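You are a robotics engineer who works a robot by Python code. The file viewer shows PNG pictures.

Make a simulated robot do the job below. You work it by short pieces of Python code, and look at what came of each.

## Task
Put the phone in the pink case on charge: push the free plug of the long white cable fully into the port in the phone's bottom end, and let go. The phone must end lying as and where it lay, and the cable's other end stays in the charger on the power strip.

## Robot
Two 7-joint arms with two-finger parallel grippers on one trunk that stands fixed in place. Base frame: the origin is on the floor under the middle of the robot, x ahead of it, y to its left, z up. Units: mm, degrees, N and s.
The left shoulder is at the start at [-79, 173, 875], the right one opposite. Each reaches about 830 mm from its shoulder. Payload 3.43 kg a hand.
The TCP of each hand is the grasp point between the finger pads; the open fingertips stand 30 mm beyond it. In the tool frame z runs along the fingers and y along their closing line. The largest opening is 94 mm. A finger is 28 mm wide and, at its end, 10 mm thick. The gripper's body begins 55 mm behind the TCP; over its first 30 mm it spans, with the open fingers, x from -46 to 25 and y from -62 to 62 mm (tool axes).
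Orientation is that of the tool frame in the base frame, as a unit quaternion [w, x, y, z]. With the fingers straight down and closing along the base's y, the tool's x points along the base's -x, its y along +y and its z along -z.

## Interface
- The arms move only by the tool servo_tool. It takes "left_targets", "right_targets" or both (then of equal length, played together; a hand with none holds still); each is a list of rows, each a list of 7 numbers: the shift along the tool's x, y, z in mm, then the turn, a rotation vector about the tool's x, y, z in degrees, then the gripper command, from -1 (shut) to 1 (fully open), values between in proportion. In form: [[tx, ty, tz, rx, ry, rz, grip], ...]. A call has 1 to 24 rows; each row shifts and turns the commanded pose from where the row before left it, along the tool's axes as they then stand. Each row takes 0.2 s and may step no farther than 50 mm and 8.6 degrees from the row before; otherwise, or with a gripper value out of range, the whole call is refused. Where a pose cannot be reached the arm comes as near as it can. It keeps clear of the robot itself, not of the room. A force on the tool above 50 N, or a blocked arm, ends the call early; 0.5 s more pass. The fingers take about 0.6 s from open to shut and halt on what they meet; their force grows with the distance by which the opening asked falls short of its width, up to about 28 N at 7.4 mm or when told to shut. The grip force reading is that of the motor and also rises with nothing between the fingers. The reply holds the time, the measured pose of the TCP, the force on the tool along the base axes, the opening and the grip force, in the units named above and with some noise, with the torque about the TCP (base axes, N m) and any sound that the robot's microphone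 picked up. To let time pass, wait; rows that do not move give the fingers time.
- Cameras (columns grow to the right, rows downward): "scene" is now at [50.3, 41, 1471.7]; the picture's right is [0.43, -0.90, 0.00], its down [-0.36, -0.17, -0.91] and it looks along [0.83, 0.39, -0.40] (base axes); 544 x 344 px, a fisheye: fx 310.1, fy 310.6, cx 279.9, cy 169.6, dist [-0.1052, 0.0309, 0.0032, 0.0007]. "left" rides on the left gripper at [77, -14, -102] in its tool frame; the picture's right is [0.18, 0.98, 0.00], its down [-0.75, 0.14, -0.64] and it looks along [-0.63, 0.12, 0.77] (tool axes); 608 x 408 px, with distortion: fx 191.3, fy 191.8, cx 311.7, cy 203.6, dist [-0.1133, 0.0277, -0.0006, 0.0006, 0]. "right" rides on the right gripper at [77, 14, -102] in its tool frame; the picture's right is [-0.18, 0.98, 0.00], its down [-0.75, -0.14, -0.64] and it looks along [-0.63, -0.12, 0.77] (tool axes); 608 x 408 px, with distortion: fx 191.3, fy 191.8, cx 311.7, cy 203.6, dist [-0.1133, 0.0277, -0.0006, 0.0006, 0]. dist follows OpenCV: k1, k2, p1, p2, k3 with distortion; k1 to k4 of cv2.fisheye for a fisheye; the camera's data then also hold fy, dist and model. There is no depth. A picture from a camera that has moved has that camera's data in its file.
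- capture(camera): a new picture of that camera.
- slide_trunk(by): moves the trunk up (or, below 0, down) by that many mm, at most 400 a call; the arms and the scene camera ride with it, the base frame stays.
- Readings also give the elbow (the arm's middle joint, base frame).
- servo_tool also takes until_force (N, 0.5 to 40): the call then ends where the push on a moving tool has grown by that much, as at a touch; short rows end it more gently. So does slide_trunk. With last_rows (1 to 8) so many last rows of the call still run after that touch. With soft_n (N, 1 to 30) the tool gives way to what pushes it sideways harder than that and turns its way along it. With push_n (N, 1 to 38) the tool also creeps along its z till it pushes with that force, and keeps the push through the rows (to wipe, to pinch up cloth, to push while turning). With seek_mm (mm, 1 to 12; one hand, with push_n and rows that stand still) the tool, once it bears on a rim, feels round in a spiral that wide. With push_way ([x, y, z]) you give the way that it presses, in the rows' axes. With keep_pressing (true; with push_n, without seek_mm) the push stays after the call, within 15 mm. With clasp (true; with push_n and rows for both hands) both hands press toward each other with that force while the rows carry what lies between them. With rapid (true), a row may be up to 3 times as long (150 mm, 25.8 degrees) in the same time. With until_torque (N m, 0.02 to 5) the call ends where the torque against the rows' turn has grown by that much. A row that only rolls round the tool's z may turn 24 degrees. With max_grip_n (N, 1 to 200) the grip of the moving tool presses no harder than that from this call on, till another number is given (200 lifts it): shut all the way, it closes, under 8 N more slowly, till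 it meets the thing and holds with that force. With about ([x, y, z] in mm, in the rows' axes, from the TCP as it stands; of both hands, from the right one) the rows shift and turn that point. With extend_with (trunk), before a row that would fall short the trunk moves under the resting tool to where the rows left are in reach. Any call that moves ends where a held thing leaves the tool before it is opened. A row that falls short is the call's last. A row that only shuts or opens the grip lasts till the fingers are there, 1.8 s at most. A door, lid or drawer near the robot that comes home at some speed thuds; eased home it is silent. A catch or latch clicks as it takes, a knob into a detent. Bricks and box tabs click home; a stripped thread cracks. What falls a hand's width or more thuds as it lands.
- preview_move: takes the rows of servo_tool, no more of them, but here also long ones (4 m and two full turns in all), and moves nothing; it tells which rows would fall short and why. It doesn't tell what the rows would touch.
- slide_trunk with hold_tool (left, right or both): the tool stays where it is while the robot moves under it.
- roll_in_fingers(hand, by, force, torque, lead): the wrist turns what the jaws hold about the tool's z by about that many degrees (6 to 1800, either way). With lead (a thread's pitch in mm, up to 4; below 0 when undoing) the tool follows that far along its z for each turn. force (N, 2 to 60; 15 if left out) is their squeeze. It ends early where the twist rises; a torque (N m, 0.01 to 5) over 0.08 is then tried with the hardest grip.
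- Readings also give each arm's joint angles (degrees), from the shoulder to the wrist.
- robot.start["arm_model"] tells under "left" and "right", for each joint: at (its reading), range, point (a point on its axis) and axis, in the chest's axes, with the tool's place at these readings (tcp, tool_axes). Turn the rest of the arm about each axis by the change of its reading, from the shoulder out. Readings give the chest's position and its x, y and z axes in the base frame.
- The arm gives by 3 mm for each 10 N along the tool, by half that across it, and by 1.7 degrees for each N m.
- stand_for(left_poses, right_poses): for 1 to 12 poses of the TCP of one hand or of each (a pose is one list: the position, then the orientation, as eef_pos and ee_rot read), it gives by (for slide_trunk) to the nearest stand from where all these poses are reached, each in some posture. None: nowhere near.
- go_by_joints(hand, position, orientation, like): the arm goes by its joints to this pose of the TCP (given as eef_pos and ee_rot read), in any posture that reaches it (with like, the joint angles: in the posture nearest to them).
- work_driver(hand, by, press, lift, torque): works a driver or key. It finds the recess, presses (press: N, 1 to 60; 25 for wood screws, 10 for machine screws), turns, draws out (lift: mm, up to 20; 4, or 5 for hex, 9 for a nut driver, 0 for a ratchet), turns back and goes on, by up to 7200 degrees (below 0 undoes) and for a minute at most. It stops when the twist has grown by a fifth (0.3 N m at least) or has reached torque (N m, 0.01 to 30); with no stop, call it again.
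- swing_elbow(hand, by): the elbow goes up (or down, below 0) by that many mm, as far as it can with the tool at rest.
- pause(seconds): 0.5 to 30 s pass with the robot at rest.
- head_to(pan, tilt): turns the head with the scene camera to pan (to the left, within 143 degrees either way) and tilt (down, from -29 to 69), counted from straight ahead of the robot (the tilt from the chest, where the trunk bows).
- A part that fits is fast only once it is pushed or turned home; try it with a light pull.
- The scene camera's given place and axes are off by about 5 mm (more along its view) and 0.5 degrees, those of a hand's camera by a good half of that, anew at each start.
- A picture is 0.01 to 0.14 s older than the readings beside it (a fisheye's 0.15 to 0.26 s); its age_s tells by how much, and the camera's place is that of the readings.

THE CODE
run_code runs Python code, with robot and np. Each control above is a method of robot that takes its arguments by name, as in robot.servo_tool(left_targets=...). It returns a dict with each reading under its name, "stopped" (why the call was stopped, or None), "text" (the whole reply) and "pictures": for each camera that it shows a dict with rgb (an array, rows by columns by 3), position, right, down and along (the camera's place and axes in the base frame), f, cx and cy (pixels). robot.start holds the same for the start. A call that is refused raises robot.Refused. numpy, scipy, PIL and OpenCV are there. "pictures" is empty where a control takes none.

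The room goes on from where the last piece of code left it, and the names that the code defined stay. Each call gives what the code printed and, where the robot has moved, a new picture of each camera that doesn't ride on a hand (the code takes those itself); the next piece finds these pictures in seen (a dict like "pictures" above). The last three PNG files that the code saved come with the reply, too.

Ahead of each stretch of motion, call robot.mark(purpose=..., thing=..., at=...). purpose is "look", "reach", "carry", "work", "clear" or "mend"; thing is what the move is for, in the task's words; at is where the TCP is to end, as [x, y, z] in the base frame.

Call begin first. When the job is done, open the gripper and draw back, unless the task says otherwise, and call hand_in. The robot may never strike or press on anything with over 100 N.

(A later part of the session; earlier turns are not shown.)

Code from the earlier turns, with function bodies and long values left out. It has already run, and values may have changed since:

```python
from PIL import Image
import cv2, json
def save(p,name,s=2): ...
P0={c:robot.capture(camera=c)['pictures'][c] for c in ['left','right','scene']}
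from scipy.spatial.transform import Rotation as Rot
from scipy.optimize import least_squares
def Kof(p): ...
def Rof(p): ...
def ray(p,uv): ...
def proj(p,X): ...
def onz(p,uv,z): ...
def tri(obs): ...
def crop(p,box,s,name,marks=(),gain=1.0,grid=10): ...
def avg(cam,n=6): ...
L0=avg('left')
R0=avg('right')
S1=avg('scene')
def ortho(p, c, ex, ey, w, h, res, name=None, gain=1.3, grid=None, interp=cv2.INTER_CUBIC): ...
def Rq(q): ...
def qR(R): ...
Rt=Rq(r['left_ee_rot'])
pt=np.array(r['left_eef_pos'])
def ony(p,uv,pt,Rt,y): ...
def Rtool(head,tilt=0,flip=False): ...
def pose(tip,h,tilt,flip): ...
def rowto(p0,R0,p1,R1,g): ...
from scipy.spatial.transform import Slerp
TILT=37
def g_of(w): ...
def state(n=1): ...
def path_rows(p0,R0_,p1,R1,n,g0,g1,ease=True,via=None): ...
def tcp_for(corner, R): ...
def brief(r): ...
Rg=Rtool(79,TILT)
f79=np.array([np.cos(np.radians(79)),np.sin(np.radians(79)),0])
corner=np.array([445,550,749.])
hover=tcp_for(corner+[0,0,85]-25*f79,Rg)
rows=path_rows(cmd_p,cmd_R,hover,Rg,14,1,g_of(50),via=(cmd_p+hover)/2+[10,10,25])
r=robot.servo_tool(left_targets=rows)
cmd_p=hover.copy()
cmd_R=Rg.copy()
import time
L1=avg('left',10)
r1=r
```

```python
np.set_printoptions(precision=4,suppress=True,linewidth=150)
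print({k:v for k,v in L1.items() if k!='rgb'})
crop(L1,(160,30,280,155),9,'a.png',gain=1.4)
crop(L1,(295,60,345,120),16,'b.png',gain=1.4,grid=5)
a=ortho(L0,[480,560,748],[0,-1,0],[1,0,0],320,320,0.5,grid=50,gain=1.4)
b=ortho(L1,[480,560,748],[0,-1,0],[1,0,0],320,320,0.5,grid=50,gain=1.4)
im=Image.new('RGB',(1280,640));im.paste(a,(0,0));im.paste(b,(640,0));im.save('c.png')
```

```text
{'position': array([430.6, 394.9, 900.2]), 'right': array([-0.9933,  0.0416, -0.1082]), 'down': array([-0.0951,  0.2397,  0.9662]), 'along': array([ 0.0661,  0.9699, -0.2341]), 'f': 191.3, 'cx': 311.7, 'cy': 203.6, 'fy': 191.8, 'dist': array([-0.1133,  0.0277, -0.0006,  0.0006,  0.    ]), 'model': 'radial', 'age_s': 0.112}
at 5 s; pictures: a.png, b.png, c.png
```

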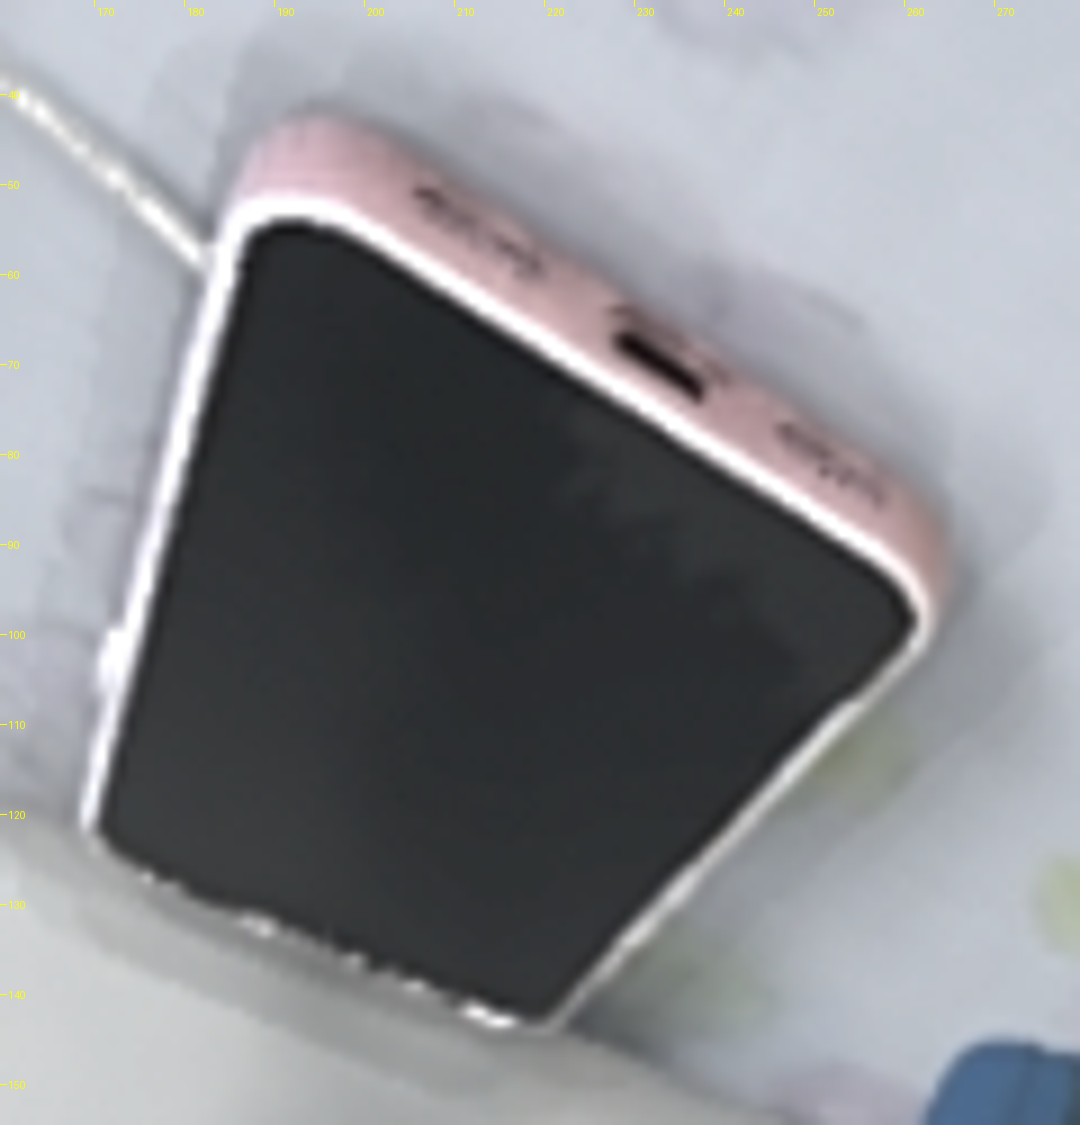

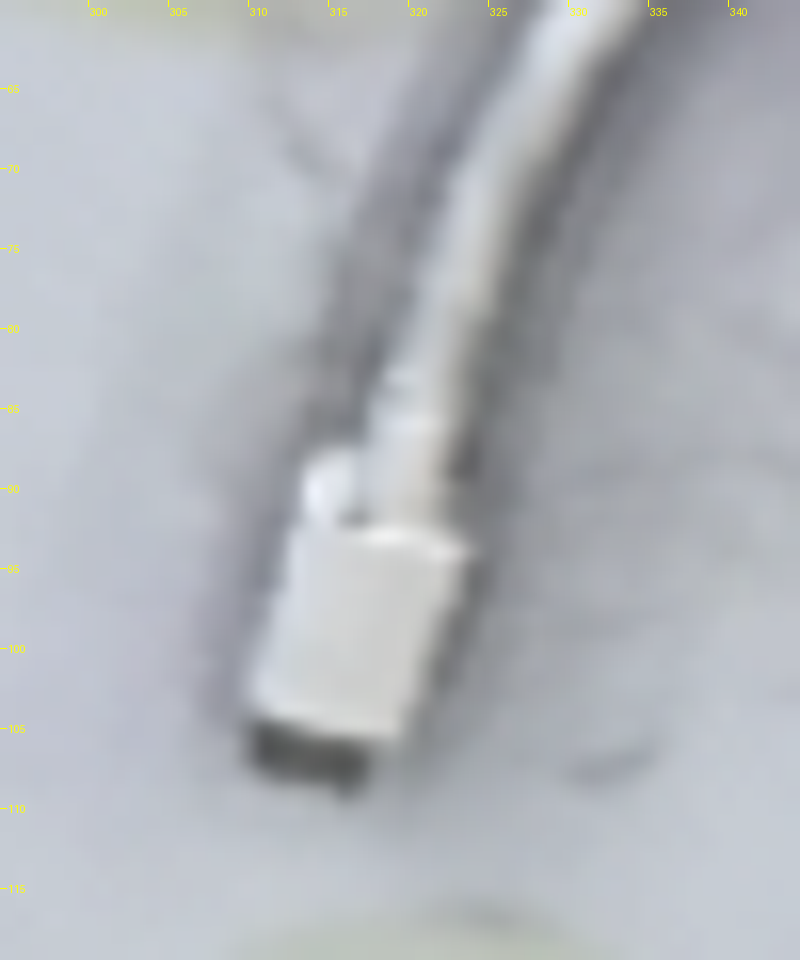

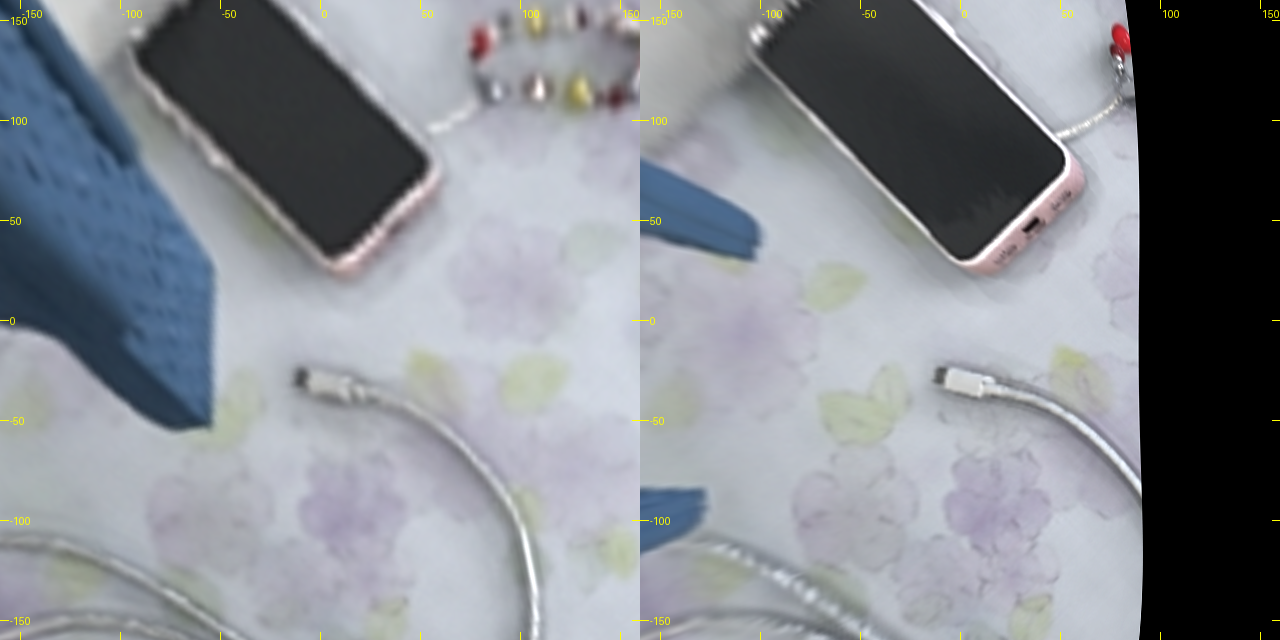

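```python
crop(L1,(240,135,300,215),12,'a.png',gain=1.6,grid=5)
crop(L1,(325,150,385,230),12,'b.png',gain=1.6,grid=5)
def mount(p,pos,q):
    R=Rq(q); return R.T@(p['position']-np.array(pos)), R.T@Rof(p)
print(mount(L0,[326.7,444.1,1033.4],[0,0,1,0.001]))
print(mount(L1,r1['left_eef_pos'],r1['left_ee_rot']))
print(mount(P0['left'],robot.start['left_eef_pos'],robot.start['left_ee_rot']))
```

```text
(array([  78.    ,  -15.498 , -101.0312]), array([[ 0.1847, -0.7534, -0.6311],
       [ 0.9828,  0.1435,  0.1163],
       [ 0.003 , -0.6417,  0.7669]]))
(array([  77.1045,  -14.3652, -101.4692]), array([[ 0.1834, -0.754 , -0.6308],
       [ 0.983 ,  0.1398,  0.1187],
       [-0.0013, -0.6418,  0.7668]]))
(array([  78.    ,  -15.498 , -101.0312]), array([[ 0.1849, -0.7534, -0.6311],
       [ 0.9828,  0.1436,  0.1164],
       [ 0.0029, -0.6417,  0.7669]]))
at 5 s; pictures: a.png, b.png
```

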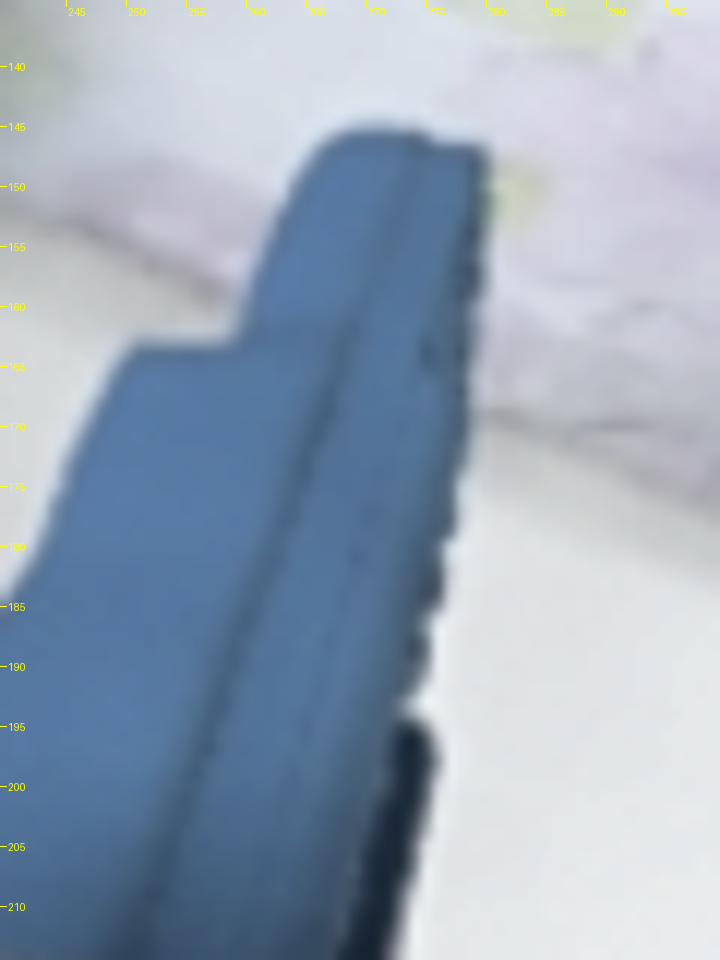

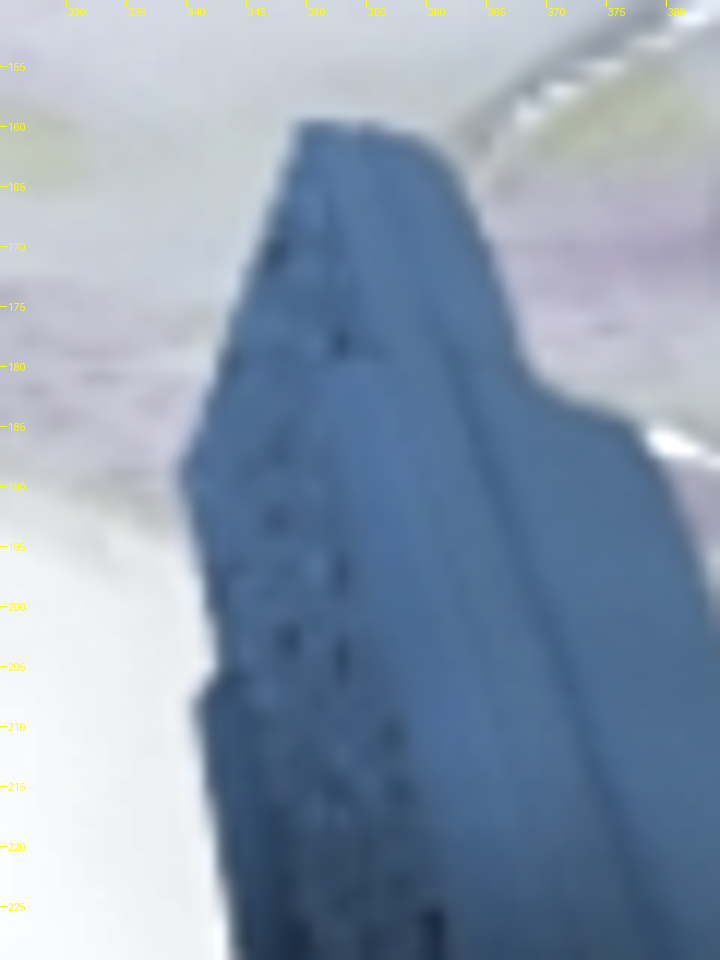

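```python
r1b=robot.pause(seconds=0.5); brief(r1b)
L1b=avg('left',10)
print({k:v for k,v in L1b.items() if k!='rgb'})
print(mount(L1b,r1b['left_eef_pos'],r1b['left_ee_rot']))
print(np.abs(L1b['rgb'].astype(float)-L1['rgb']).mean())
print(type(r1b['left_ee_rot'][0]), r1b['left_ee_rot'])
```

```text
stopped None
time_s 5.2
left_eef_pos [439.6, 518.1, 865.5]
left_ee_rot [0.244, -0.604, 0.731, 0.202]
left_contact_force [0.3, 0.3, 0.7]
left_moment [0.02, 0.01, 0.03]
left_width 49.9
left_grip_force 0.1
left_joint angles [3.3, 27.0, -20.1, 63.6, -42.8, 57.3, 74.1]
left_elbow [143.6, 288.8, 1083.6]
chest position [-107.4, -0.2, 881.0]
{'position': array([430.3, 395. , 900.3]), 'right': array([-0.9932,  0.0427, -0.1078]), 'down': array([-0.0945,  0.24  ,  0.9662]), 'along': array([ 0.0671,  0.9698, -0.2343]), 'f': 191.3, 'cx': 311.7, 'cy': 203.6, 'fy': 191.8, 'dist': array([-0.1133,  0.0277, -0.0006,  0.0006,  0.    ]), 'model': 'radial', 'age_s': 0.09}
(array([  77.1024,  -14.0347, -101.5351]), array([[ 0.1811, -0.7548, -0.6305],
       [ 0.9835,  0.1386,  0.1166],
       [-0.0007, -0.6412,  0.7674]]))
2.001218771499828
<class 'float'> [0.244, -0.604, 0.731, 0.202]
at 5 s; pictures: scene
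```

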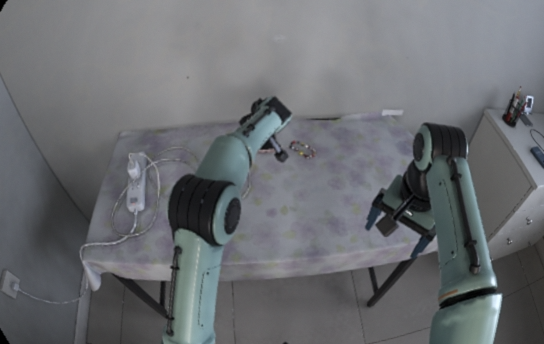

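```python
Mp0=np.array([77.1,-14.1,-101.6]); 
M0=np.array([[0.1825,-0.7543,-0.6307],[0.9832,0.1395,0.1175],[0,-0.6415,0.7671]]); u,s,vt=np.linalg.svd(M0); M0=u@vt
def camof(pos,R,base=None):
    p=dict(base if base is not None else L1); p['position']=np.array(pos,float); p['right'],p['down'],p['along']=R[:,0],R[:,1],R[:,2]; return p
fobs=[(93.8,1,1,(377.6,165.0)),(93.8,1,-1,(364.6,192.7)),(93.8,-1,1,(249.2,141.6)),(93.8,-1,-1,(249.3,176.5)),
(49.9,1,1,(349.4,159.5)),(49.9,1,-1,(339.5,188.7)),(49.9,-1,1,(280.2,146.7))]
def fres(x):
    c=camof(Mp0+x[:3],M0@Rot.from_rotvec(x[3:6],degrees=True).as_matrix())
    return np.concatenate([(proj(c,[sx*(14+x[6]),sy*(w/2+x[7]),30])[0]-uv)/0.3 for w,sy,sx,uv in fobs])
s=least_squares(lambda x:np.r_[fres(x),x[:3]/2,x[3:6]/0.3,x[6]/1,x[7]/1],np.zeros(8))
print(s.x,fres(s.x)*.3, np.sqrt(np.diag(np.linalg.inv(s.jac.T@s.jac))))
from scipy import ndimage as ndi
def feat(p,c,w,h,res):
    a=np.array(ortho(p,c,[0,-1,0],[1,0,0],w,h,res,gain=1.0)).astype(np.float32)
    return a
def chroma(a):
    l=np.log(a+5); return np.stack([l[...,1]-l[...,2],l[...,0]-l[...,1]],-1)
def match(pa,pb,centres,z,w=36,sr=6,res=0.5):
    out=[]
    for c in centres:
        c3=np.array([c[0],c[1],z])
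        A=chroma(feat(pa,c3,w,w,res));B=chroma(feat(pb,c3,w+2*sr,w+2*sr,res))
        A=ndi.gaussian_filter(A,(2,2,0));B=ndi.gaussian_filter(B,(2,2,0))
        m=cv2.matchTemplate(B,A,cv2.TM_CCOEFF_NORMED); j,i=np.unravel_index(m.argmax(),m.shape)
        if not(0<i<m.shape[1]-1 and 0<j<m.shape[0]-1): continue
        di=.5*(m[j,i-1]-m[j,i+1])/(m[j,i-1]-2*m[j,i]+m[j,i+1]); dj=.5*(m[j-1,i]-m[j+1,i])/(m[j-1,i]-2*m[j,i]+m[j+1,i])
        du=(i+di)*res-sr; dv=(j+dj)*res-sr
        cb=c3+np.array([-dv,-du,0]); out.append((c,proj(pa,c3)[0],proj(pb,cb)[0],m.max(),cb-c3))
    return out
cs=[(455,503),(385,543),(385,610),(345,525),(335,615),(420,590),(370,575),(400,530)]
for o in match(L0,L1b,cs,748): print(o)
```

```text
[-4.431  -0.1207  3.4545 -0.1857  0.1511 -0.0253 -0.0712  0.7631] [-0.3468 -0.659  -0.126   0.517  -0.0831  0.5517  0.2037 -0.9478  0.3908 -0.3478  0.0542  0.5645 -0.0925  0.3492] [0.7859 0.685  0.939  0.2697 0.2433 0.1264 0.1396 0.2702]
((455, 503), array([327.2845, 167.5966]), array([304.8182,  45.2439]), np.float32(0.96975595), array([ 1.8951, -2.3702,  0.    ]))
((385, 543), array([353.4851, 142.0382]), array([380.631 ,  90.3263]), np.float32(0.95466757), array([ 1.6843, -2.5647,  0.    ]))
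((385, 610), array([382.81  , 148.1264]), array([364.5937, 131.6424]), np.float32(0.8088445), array([ 2.742 , -1.9057,  0.    ]))
((345, 525), array([351.0029, 121.4059]), array([431.9457,  79.2392]), np.float32(0.9887608), array([ 1.3473, -2.3304,  0.    ]))
((335, 615), array([394.6244, 126.0588]), array([403.5295, 137.5006]), np.float32(0.8196185), array([ 0.5586, -2.493 ,  0.    ]))
((420, 590), array([368.4953, 160.7238]), array([339.6966, 119.0552]), np.float32(0.9930464), array([ 1.6586, -2.4326,  0.    ]))
((370, 575), array([370.2274, 138.2951]), array([385.468 , 114.0815]), np.float32(0.97901297), array([ 2.0763, -2.4977,  0.    ]))
((400, 530), array([345.5397, 147.4595]), array([367.8938,  77.7201]), np.float32(0.96668935), array([ 1.792 , -2.4935,  0.    ]))
at 5 s; pictures: none, as the robot has not moved
```

```python
fobs=[f for f in fobs if f[3]!=(249.3,176.5)]
def toolof(p):
    R=Rof(p)@M0.T; return p['position']-R@Mp0, R
def corr(p,x,d=None):
    t,R=toolof(p)
    if d is not None: t=t+d[:3]; R=Rot.from_rotvec(d[3:6],degrees=True).as_matrix()@R
    return camof(t+R@(Mp0+x[:3]),R@M0@Rot.from_rotvec(x[3:6],degrees=True).as_matrix(),p)
ms=[o for o in match(L0,L1b,cs+[(300,560),(290,620),(520,590),(470,625)],748) if o[3]>0.93]
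print([o[0] for o in ms])
def res(x):
    a=corr(L0,x,x[9:15]);b=corr(L1b,x)
    r=[(onz(a,o[1],x[8])-onz(b,o[2],x[8]))[:2]/0.5 for o in ms]
    return np.r_[np.concatenate(r),fres(x),x[:3]/2.5,x[3:6]/0.3,x[6]/1,x[7]/1,x[9:12]/1,x[12:15]/0.2]
x0=np.zeros(15);x0[8]=748
s=least_squares(res,x0);X=s.x
print(X,'\n',np.sqrt(np.diag(np.linalg.inv(s.jac.T@s.jac))),'\n',res(X))
c=corr(L1b,X); zt=X[8]
for uv in [(312.8,92.2),(324,93.6),(309.8,104),(319.5,105.8)]: print(onz(c,uv,zt+6))
for uv in [(310,107.5),(317.5,109)]: print(onz(c,uv,zt+4.2))
print(toolof(L1b)[0])
```

```text
[(455, 503), (385, 543), (345, 525), (420, 590), (370, 575), (400, 530), (290, 620)]
[ -4.748   -0.2135   3.1817  -0.1639   0.2656  -0.3627  -0.4351   0.8295 750.8322   0.2585   0.6976   0.1083   0.1493  -0.0445   0.0293] 
 [0.6623 0.4888 0.9316 0.1819 0.1882 0.1251 0.1572 0.2624 1.0192 0.8589 0.8718 0.9189 0.1761 0.163  0.1352] 
 [ 0.2069 -0.4289  0.0102  0.213   0.174  -0.2047  0.3117 -0.1179 -0.9651  0.2371 -0.03   -0.0155  0.163  -0.0319 -1.5387 -0.865  -0.2503  0.3534
  0.0523  0.4889  1.2772 -0.362   0.4182 -0.0579 -0.2111  0.4541 -1.8992 -0.0854  1.2727 -0.5465  0.8854 -1.209  -0.4351  0.8295  0.2585  0.6976
  0.1083  0.7464 -0.2227  0.1466]
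[452.3002 546.5821 756.8322]
[441.5288 547.448  756.8322]
[455.9332 562.7236 756.8322]
[445.8413 564.42   756.8322]
[456.2619 570.0009 755.0322]
[448.1803 571.548  755.0322]
[439.6179 518.1288 865.3964]
at 5 s; pictures: none, as the robot has not moved
```

```python
Rg=Rtool(77,TILT); fg=np.array([np.cos(np.radians(77)),np.sin(np.radians(77)),0]); lg=np.array([-fg[1],fg[0],0])
corner=np.array([448.2,551.9,751.3])
bias=np.array(r1b['left_eef_pos'])-cmd_p
p2=tcp_for(corner+[0,0,20]-2*fg,Rg)-bias
rows=path_rows(cmd_p,cmd_R,p2,Rg,6,g_of(50),g_of(30),via=(cmd_p+p2)/2+8*fg+[0,0,3])
robot.mark(purpose='reach',thing='free plug of the long white cable',at=[float(v) for v in tcp_for(corner,Rg)])
r2=robot.servo_tool(left_targets=rows); brief(r2)
cmd_p=p2.copy();cmd_R=Rg.copy()
time.sleep(0.5)
L2=avg('left',10)
print(cmd_p,toolof(L2)[0],Rot.from_matrix(toolof(L2)[1]@cmd_R.T).as_rotvec(degrees=True))
save(L2,'a.png',2)
crop(L2,(280,110,355,195),12,'b.png',gain=1.4,grid=5)
crop(L2,(120,70,260,190),8,'c.png',gain=1.4)
```

```text
stopped None
time_s 7.1
left_eef_pos [444.9, 542.2, 804.0]
left_ee_rot [0.246, -0.591, 0.743, 0.198]
left_contact_force [0.4, 0.0, 0.1]
left_moment [-0.01, -0.04, 0.0]
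left_width 30.0
left_grip_force 0.1
left_joint angles [8.3, 32.4, -20.3, 64.3, -41.6, 48.4, 73.6]
left_elbow [160.1, 298.6, 1054.2]
chest position [-107.4, -0.2, 881.0]
>> left joints allow a turn about the tool's z of: [250.0, -140.0]
[445.5221 543.8659 804.569 ] [444.4249 543.1238 803.847 ] [-0.0822  0.1482  0.1177]
at 7 s; pictures: scene, a.png, b.png, c.png
```

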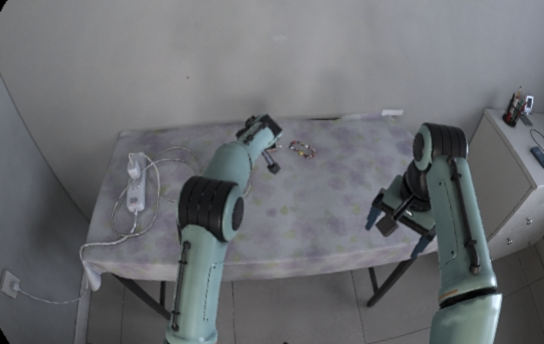

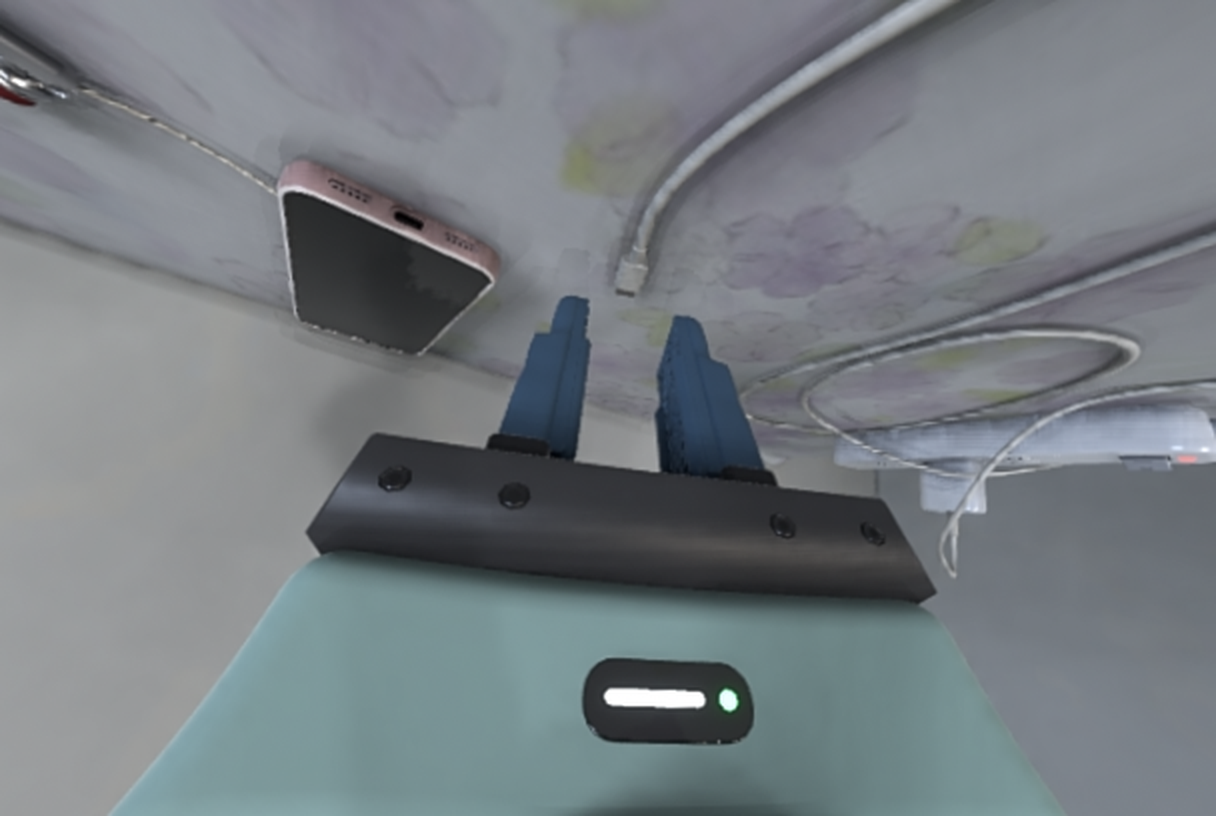

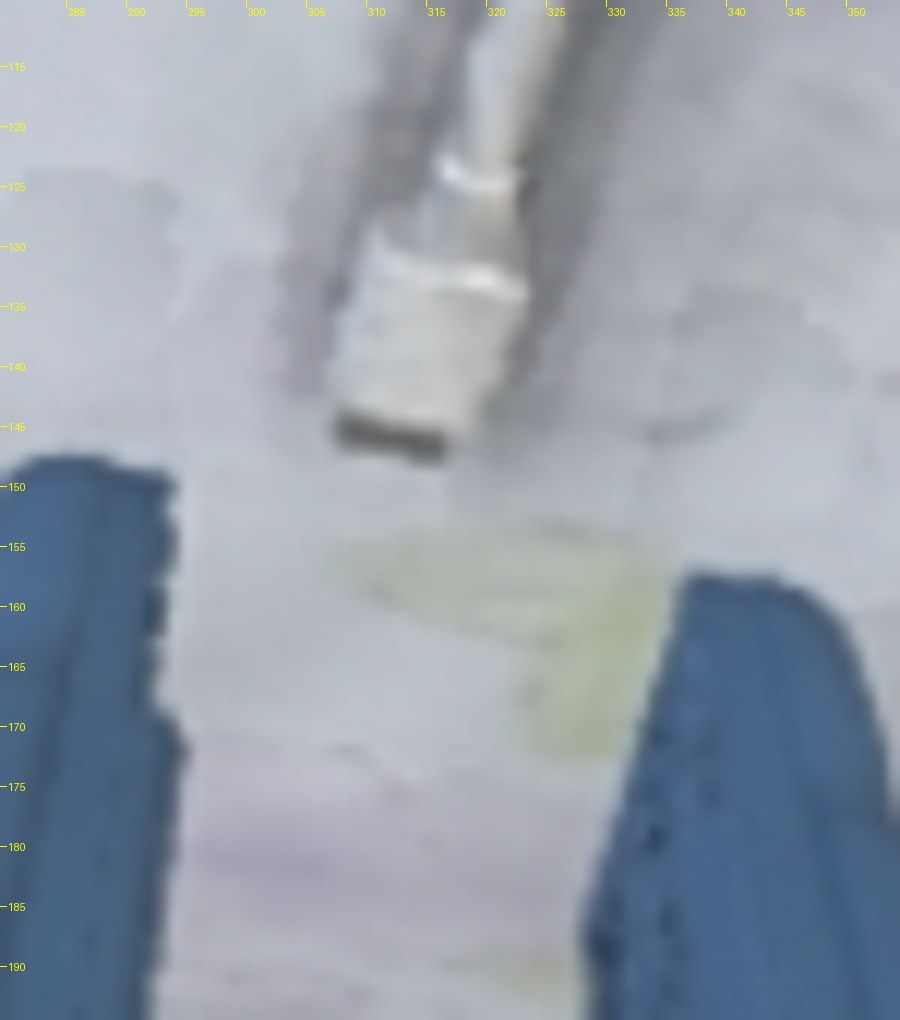

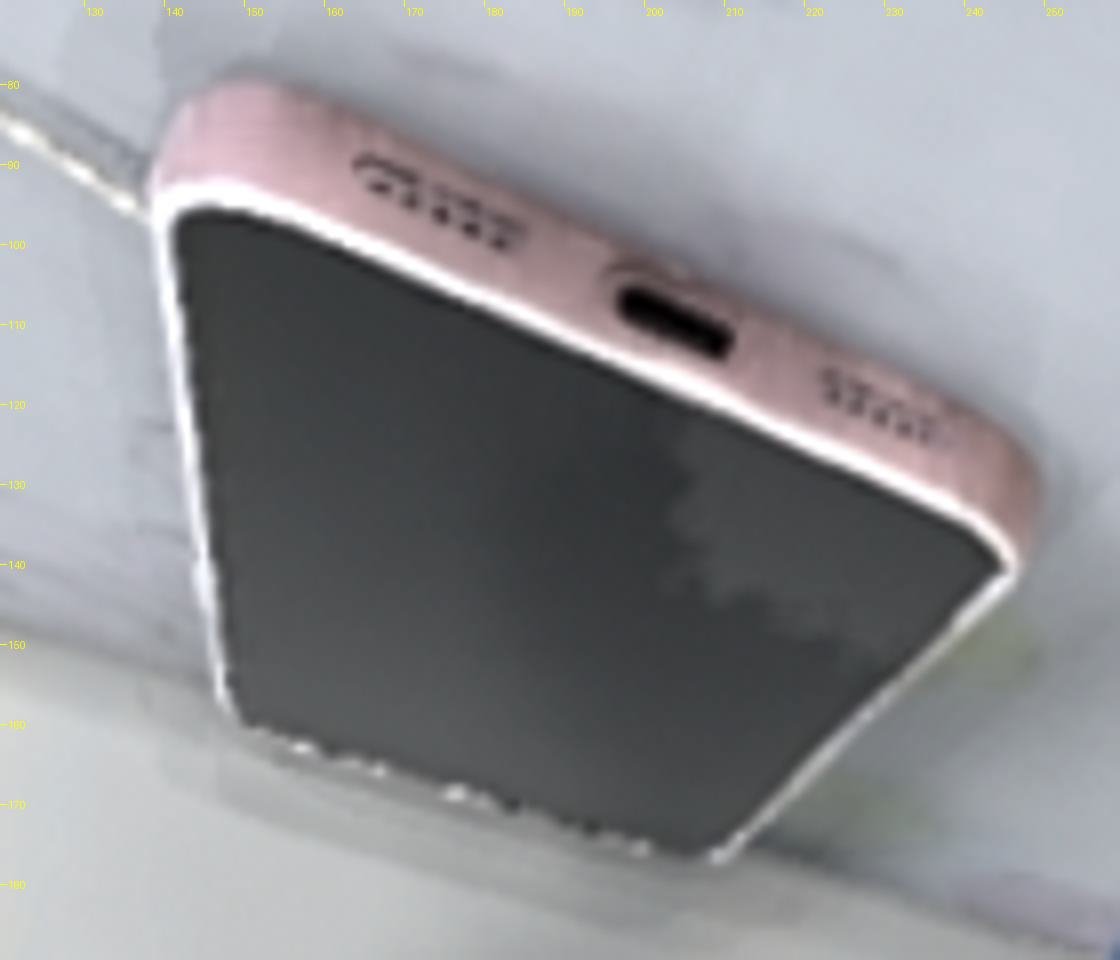

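```python
fobs+= [(30,1,1,(336.3,157.0)),(30,1,-1,(327.6,187.0)),(30,-1,1,(294.2,149.0))]
def gray(p): return p['rgb'].astype(float).mean(2)
def samp(G,uv): uv=np.atleast_2d(uv); return ndi.map_coordinates(G,[uv[:,1],uv[:,0]],order=3,mode='nearest')
def edgepts(p,A,B,n=14,sr=3,inside=None,thr=None):
    G=gray(p); out=[]
    for t in np.linspace(0,1,n):
        P=(1-t)*A+t*B; uv=proj(p,P)[0]; d=proj(p,P+(B-A)*0.01)[0]-uv; d/=np.linalg.norm(d); nn=np.array([-d[1],d[0]])
        if nn@(proj(p,inside)[0]-uv)>0: nn=-nn
        ss=np.arange(-sr,sr+.01,0.1); prof=np.mean([samp(G,uv+ss[:,None]*nn+k*d) for k in (-1,0,1)],0)
        g=np.gradient(prof); i=g.argmax()
        if 2<i<len(ss)-3: out.append(uv+ss[i]*nn)
    return np.array(out)
def blob(p,uv,rad=9,thr=75):
    G=gray(p);x0,y0=int(uv[0])-rad,int(uv[1])-rad;a=np.clip(thr-G[y0:y0+2*rad+1,x0:x0+2*rad+1],0,40)
    cy,cx=ndi.center_of_mass(a);return np.array([x0+cx,y0+cy])
views={'L0':L0,'L1':L1b,'L2':L2}
c1,c2=corr(L1b,X),corr(L2,X)
pb={'L1':blob(L1b,(232.5,70)),'L2':blob(L2,(204,109.7))}
print(pb,tri([(c1,pb['L1']),(c2,pb['L2'])]))
for k,(a,b) in {'rearR':((312.8,92.2),(311.5,131.8)),'rearL':((324,93.6),(323.3,134)),'tipR':((310,107.5),(307.3,146)),'tipL':((317.5,109),(316.5,148)),'front':((314.3,105),(312.3,144.7))}.items():
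    print(k,tri([(c1,a),(c2,b)]))
for o in match(c1,c2,[(455,503),(385,543),(420,590),(370,575),(400,530),(345,525),(500,470),(490,620)],X[8]): print(o)
ortho(c1,[570,570,760],[.7071,-.7071,0],[.7071,.7071,0],120,200,0.25,'a.png',grid=10,gain=1.4)
ortho(c2,[570,570,760],[.7071,-.7071,0],[.7071,.7071,0],120,200,0.25,'b.png',grid=10,gain=1.4)
```

```text
{'L1': array([228.8583,  74.4607]), 'L2': array([202.7234, 109.9109])} (array([537.6607, 539.1839, 744.8763]), [array([-0.2, -0.2]), array([0.2, 0.2])])
rearR (array([451.6866, 548.5385, 755.0749]), [array([0.9, 0.2]), array([-1.2, -0.2])])
rearL (array([441.5562, 546.0051, 758.2286]), [array([-0.1, -0. ]), array([0.2, 0. ])])
tipR (array([456.3149, 571.172 , 754.0537]), [array([0.1, 0. ]), array([-0.1, -0. ])])
tipL (array([448.0919, 570.8677, 755.6149]), [array([0., 0.]), array([-0., -0.])])
front (array([451.1243, 563.5315, 757.0561]), [array([0.1, 0. ]), array([-0.1, -0. ])])
((455, 503), array([308.4092,  42.6523]), array([298.4373,  74.6033]), np.float32(0.99849564), array([ 0.0601, -0.025 ,  0.    ]))
((385, 543), array([384.5996,  90.1516]), array([404.502 , 128.5908]), np.float32(0.98528254), array([-0.235 , -0.1117,  0.    ]))
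((370, 575), array([389.1191, 114.3947]), array([407.88  , 152.7182]), np.float32(0.9868786), array([-0.3779, -0.1362,  0.    ]))
((400, 530), array([372.1395,  77.0479]), array([388.7246, 114.392 ]), np.float32(0.9902543), array([-0.1726, -0.1013,  0.    ]))
((345, 525), array([437.0985,  79.0785]), array([478.9054, 117.4198]), np.float32(0.9977863), array([-0.3661, -0.1774,  0.    ]))
at 7 s; pictures: a.png, b.png
```

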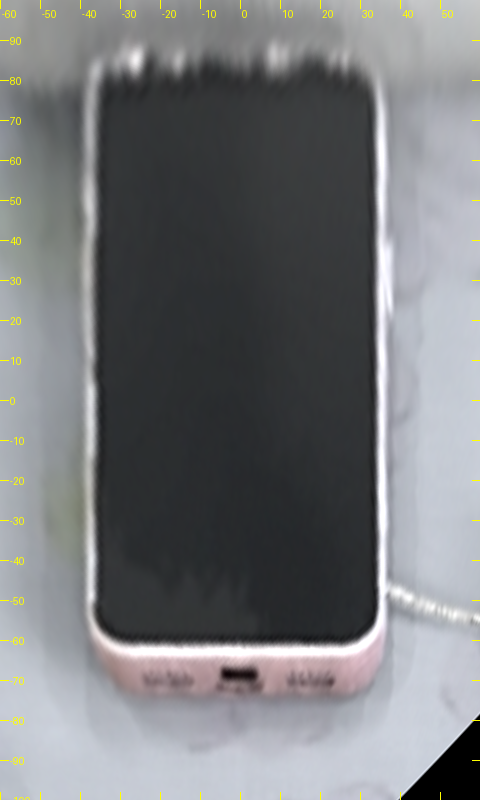

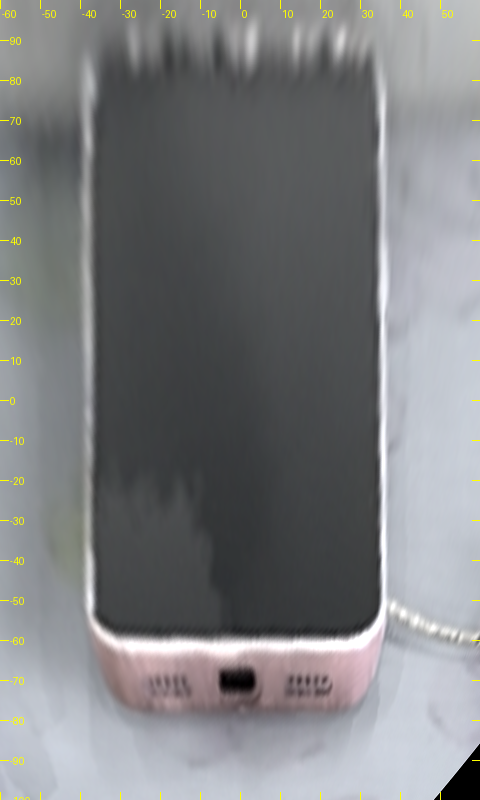

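```python
def blob(p,uv,rad=10,thr=75):
    G=gray(p);x0,y0=int(uv[0])-rad,int(uv[1])-rad;sub=G[y0:y0+2*rad+1,x0:x0+2*rad+1]
    lab,n=ndi.label(sub<thr); m=lab==lab[int(round(uv[1]))-y0,int(round(uv[0]))-x0]
    a=np.clip(thr-sub,0,40)*m
    cy,cx=ndi.center_of_mass(a);return np.array([x0+cx,y0+cy])
pb={'L1':blob(L1b,(232.5,70),thr=70),'L2':blob(L2,(204,109.7),thr=70)}
print(pb,tri([(c1,pb['L1']),(c2,pb['L2'])]))
def ph(q):
    h=np.radians(q[2]); f=np.array([np.cos(h),np.sin(h),0]); l=np.array([-f[1],f[0],0]); return np.array([q[0],q[1],q[3]]),f,l
q0=np.array([526,527.6,45.2,761.5,34.5])
def phone_edges(c,q):
    o,f,l=ph(q);w=q[4];ins=o+60*f
    return {'near':edgepts(c,o-25*l,o+25*l,inside=ins),'left':edgepts(c,o+w*l+12*f,o+w*l+125*f,inside=ins),'right':edgepts(c,o-w*l+12*f,o-w*l+125*f,inside=ins)}
def phres(c,E,q):
    o,f,l=ph(q);out=[]
    for k,pts in E.items():
        A,d={'near':(o,l),'left':(o+q[4]*l,f),'right':(o-q[4]*l,f)}[k]
        n=np.cross(A-c['position'],d);n/=np.linalg.norm(n)
        out+=[191*ray(c,uv)@n for uv in pts]
    return np.array(out)
E={'L1':phone_edges(c1,q0),'L2':phone_edges(c2,q0)}
s=least_squares(lambda q:np.r_[phres(c1,E['L1'],q),phres(c2,E['L2'],q)],q0); Q=s.x; print(Q,np.std(s.fun))
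o,f,l=ph(Q)
ortho(c1,o-2*f+[0,0,-5],-l,[0,0,1],50,24,0.05,'a.png',grid=2,gain=1.4)
ortho(c2,o-2*f+[0,0,-5],-l,[0,0,1],50,24,0.05,'b.png',grid=2,gain=1.4)
ims=[ortho(c,np.r_[(o+140*f)[:2],X[8]],-l,f,200,80,0.25,grid=10,gain=1.4) for c in (c1,c2,corr(L0,X))]
im=Image.new('RGB',(800,960))
for i,a in enumerate(ims): im.paste(a,(0,320*i))
im.save('c.png')
```

```text
{'L1': array([232.9827,  70.0332]), 'L2': array([203.6028, 109.1481])} (array([523.6252, 524.3819, 756.3992]), [array([-0., -0.]), array([0., 0.])])
[524.292  524.9954  45.1466 762.4603  34.7827] 0.12463219845661062
at 7 s; pictures: a.png, b.png, c.png
```

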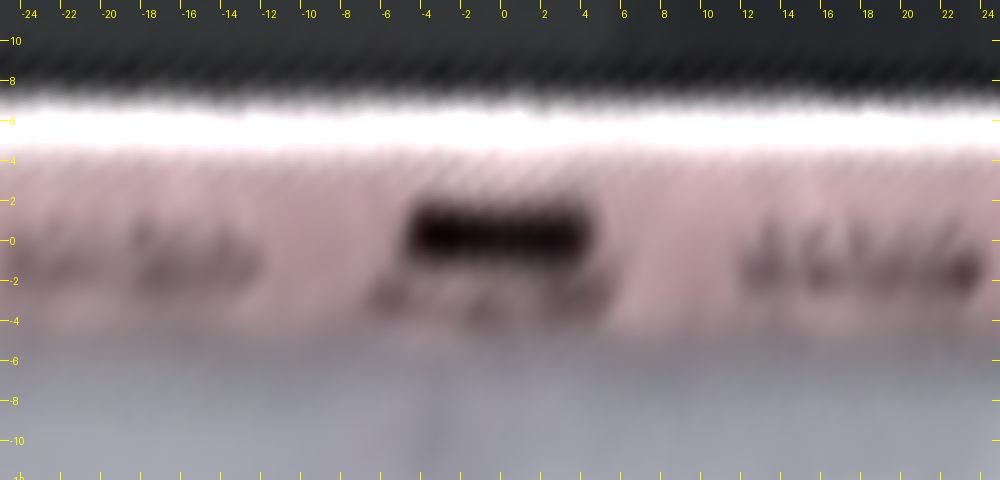

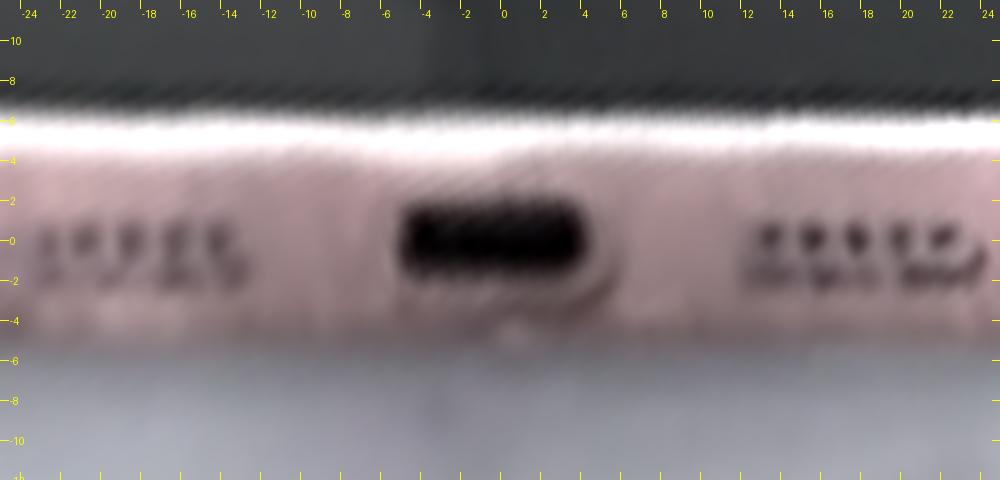

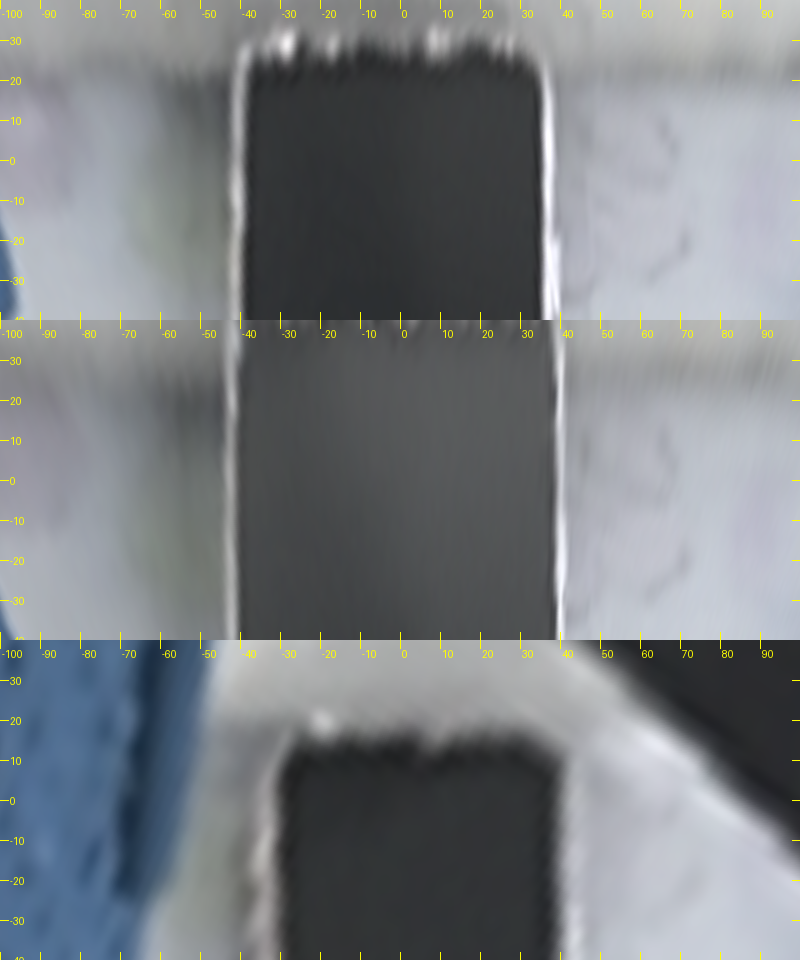

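```python
cc=np.array([448.2,551.9,756.9])
ims=[ortho(c,cc,-lg,fg,30,60,0.08,grid=2,gain=1.4) for c in (c1,c2)]
im=Image.new('RGB',(750,750))
for i,a in enumerate(ims): im.paste(a,(375*i,0))
im.save('a.png')
ims=[ortho(c,o+140*f,-l,f,160,60,0.2,grid=5,gain=1.4) for c in (c1,corr(L0,X),R0)]
im=Image.new('RGB',(800,900))
for i,a in enumerate(ims): im.paste(a,(0,300*i))
im.save('b.png')
crop(S1,(230,105,420,140),6,'c.png',gain=1.4)
t,R=toolof(L2); print('corner now',t+R@[14,0,30], 'rel', (t+R@[14,0,30]-cc)@np.array([fg,lg,[0,0,1]]).T)
for tilt in (45,60,70):
    R=Rtool(47,tilt,True); print(tilt,robot.stand_for(right_poses=[[float(v) for v in list(np.array([555,520,775])-30*R[:,2])+qR(R)]])['by'])
```

```text
corner now [445.8736 549.7778 771.449 ] rel [-2.5911  1.7894 14.549 ]
45 None
60 None
70 None
at 7 s; pictures: scene, a.png, b.png, c.png
```

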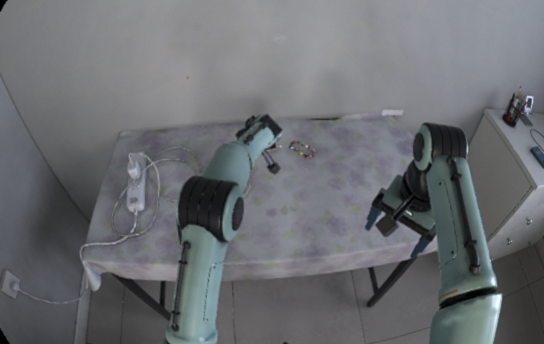

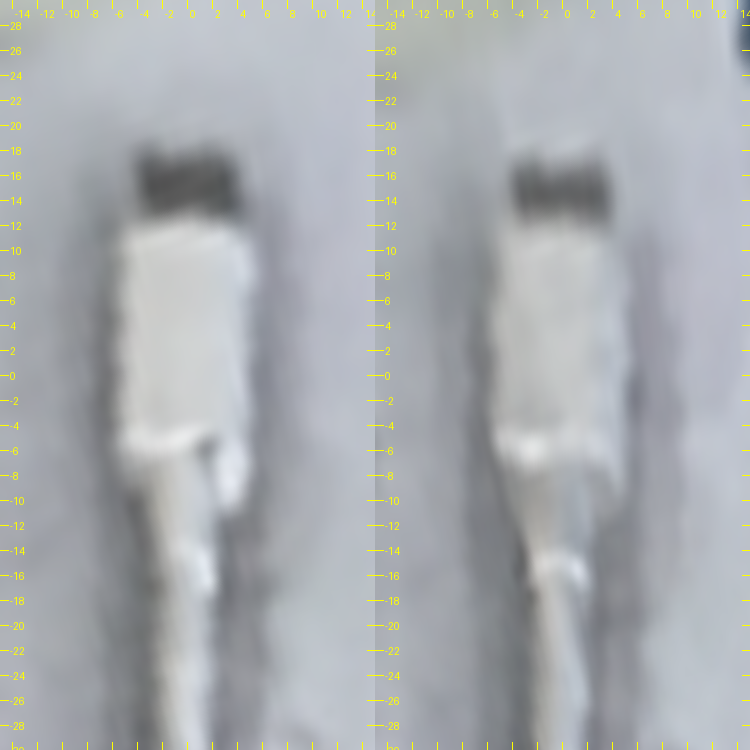

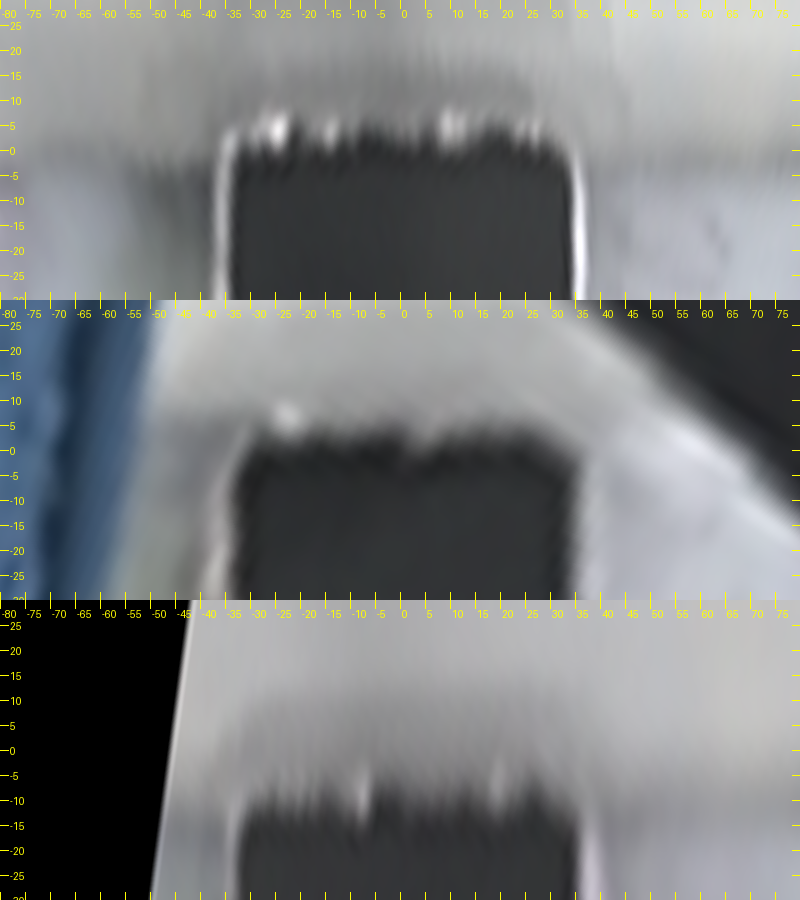

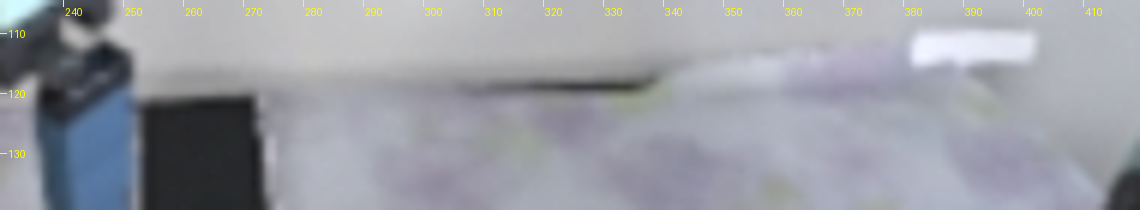

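```python
def rows_world(ds,R,gs):
    if np.isscalar(gs): gs=[gs]*len(ds)
    return [[float(v) for v in R.T@np.array(d,float)]+[0.,0.,0.,float(g)] for d,g in zip(ds,gs)]
dz=[3.5,4.5,4,3,1.7,1.0,0.7]+[0.5]*11
dxy=2.4*fg-1.5*lg
w=[.35,.35,.2,.1]+[0]*14
ds=[dxy*a+np.array([0,0,-b]) for a,b in zip(w,dz)]
gs=[g_of(x) for x in [28,25,22,20]+[20]*14]
r3=robot.servo_tool(left_targets=rows_world(ds,cmd_R,gs),until_force=3); brief(r3)
time.sleep(0.3)
L3=avg('left',10)
t,R=toolof(L3); print(t,'corner now',t+R@[14,0,30], 'rel', (t+R@[14,0,30]-cc)@np.array([fg,lg,[0,0,1]]).T, Rot.from_matrix(R@cmd_R.T).as_rotvec(degrees=True))
save(L3,'a.png',2)
crop(L3,(280,125,350,200),12,'b.png',gain=1.4,grid=5)
```

```text
stopped stopped in row 14 (left hand): the force on the tool changed by as much as was asked; the commanded pose now lies on the row's line, as far along as the tool got
time_s 10.5
left_eef_pos [446.4, 546.1, 784.2]
left_ee_rot [0.246, -0.591, 0.743, 0.198]
left_contact_force [0.6, 0.9, 0.7]
left_moment [0.05, -0.02, -0.01]
left_width 20.2
left_grip_force 0.1
left_joint angles [8.9, 34.5, -20.7, 64.1, -41.6, 46.7, 74.8]
left_elbow [165.1, 299.9, 1047.6]
chest position [-107.5, -0.2, 881.0]
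>> left joints allow a turn about the tool's z of: [250.0, -140.0]
>> stopped in row 14 (left hand): the force on the tool changed by as much as was asked; the commanded pose now lies on the row's line, as far along as the tool got
[447.4632 544.2765 783.3958] corner now [448.9482 550.8865 750.9905] rel [-0.8192 -0.957  -5.9095] [-0.16   0.084  0.118]
at 10 s; pictures: scene, a.png, b.png
```

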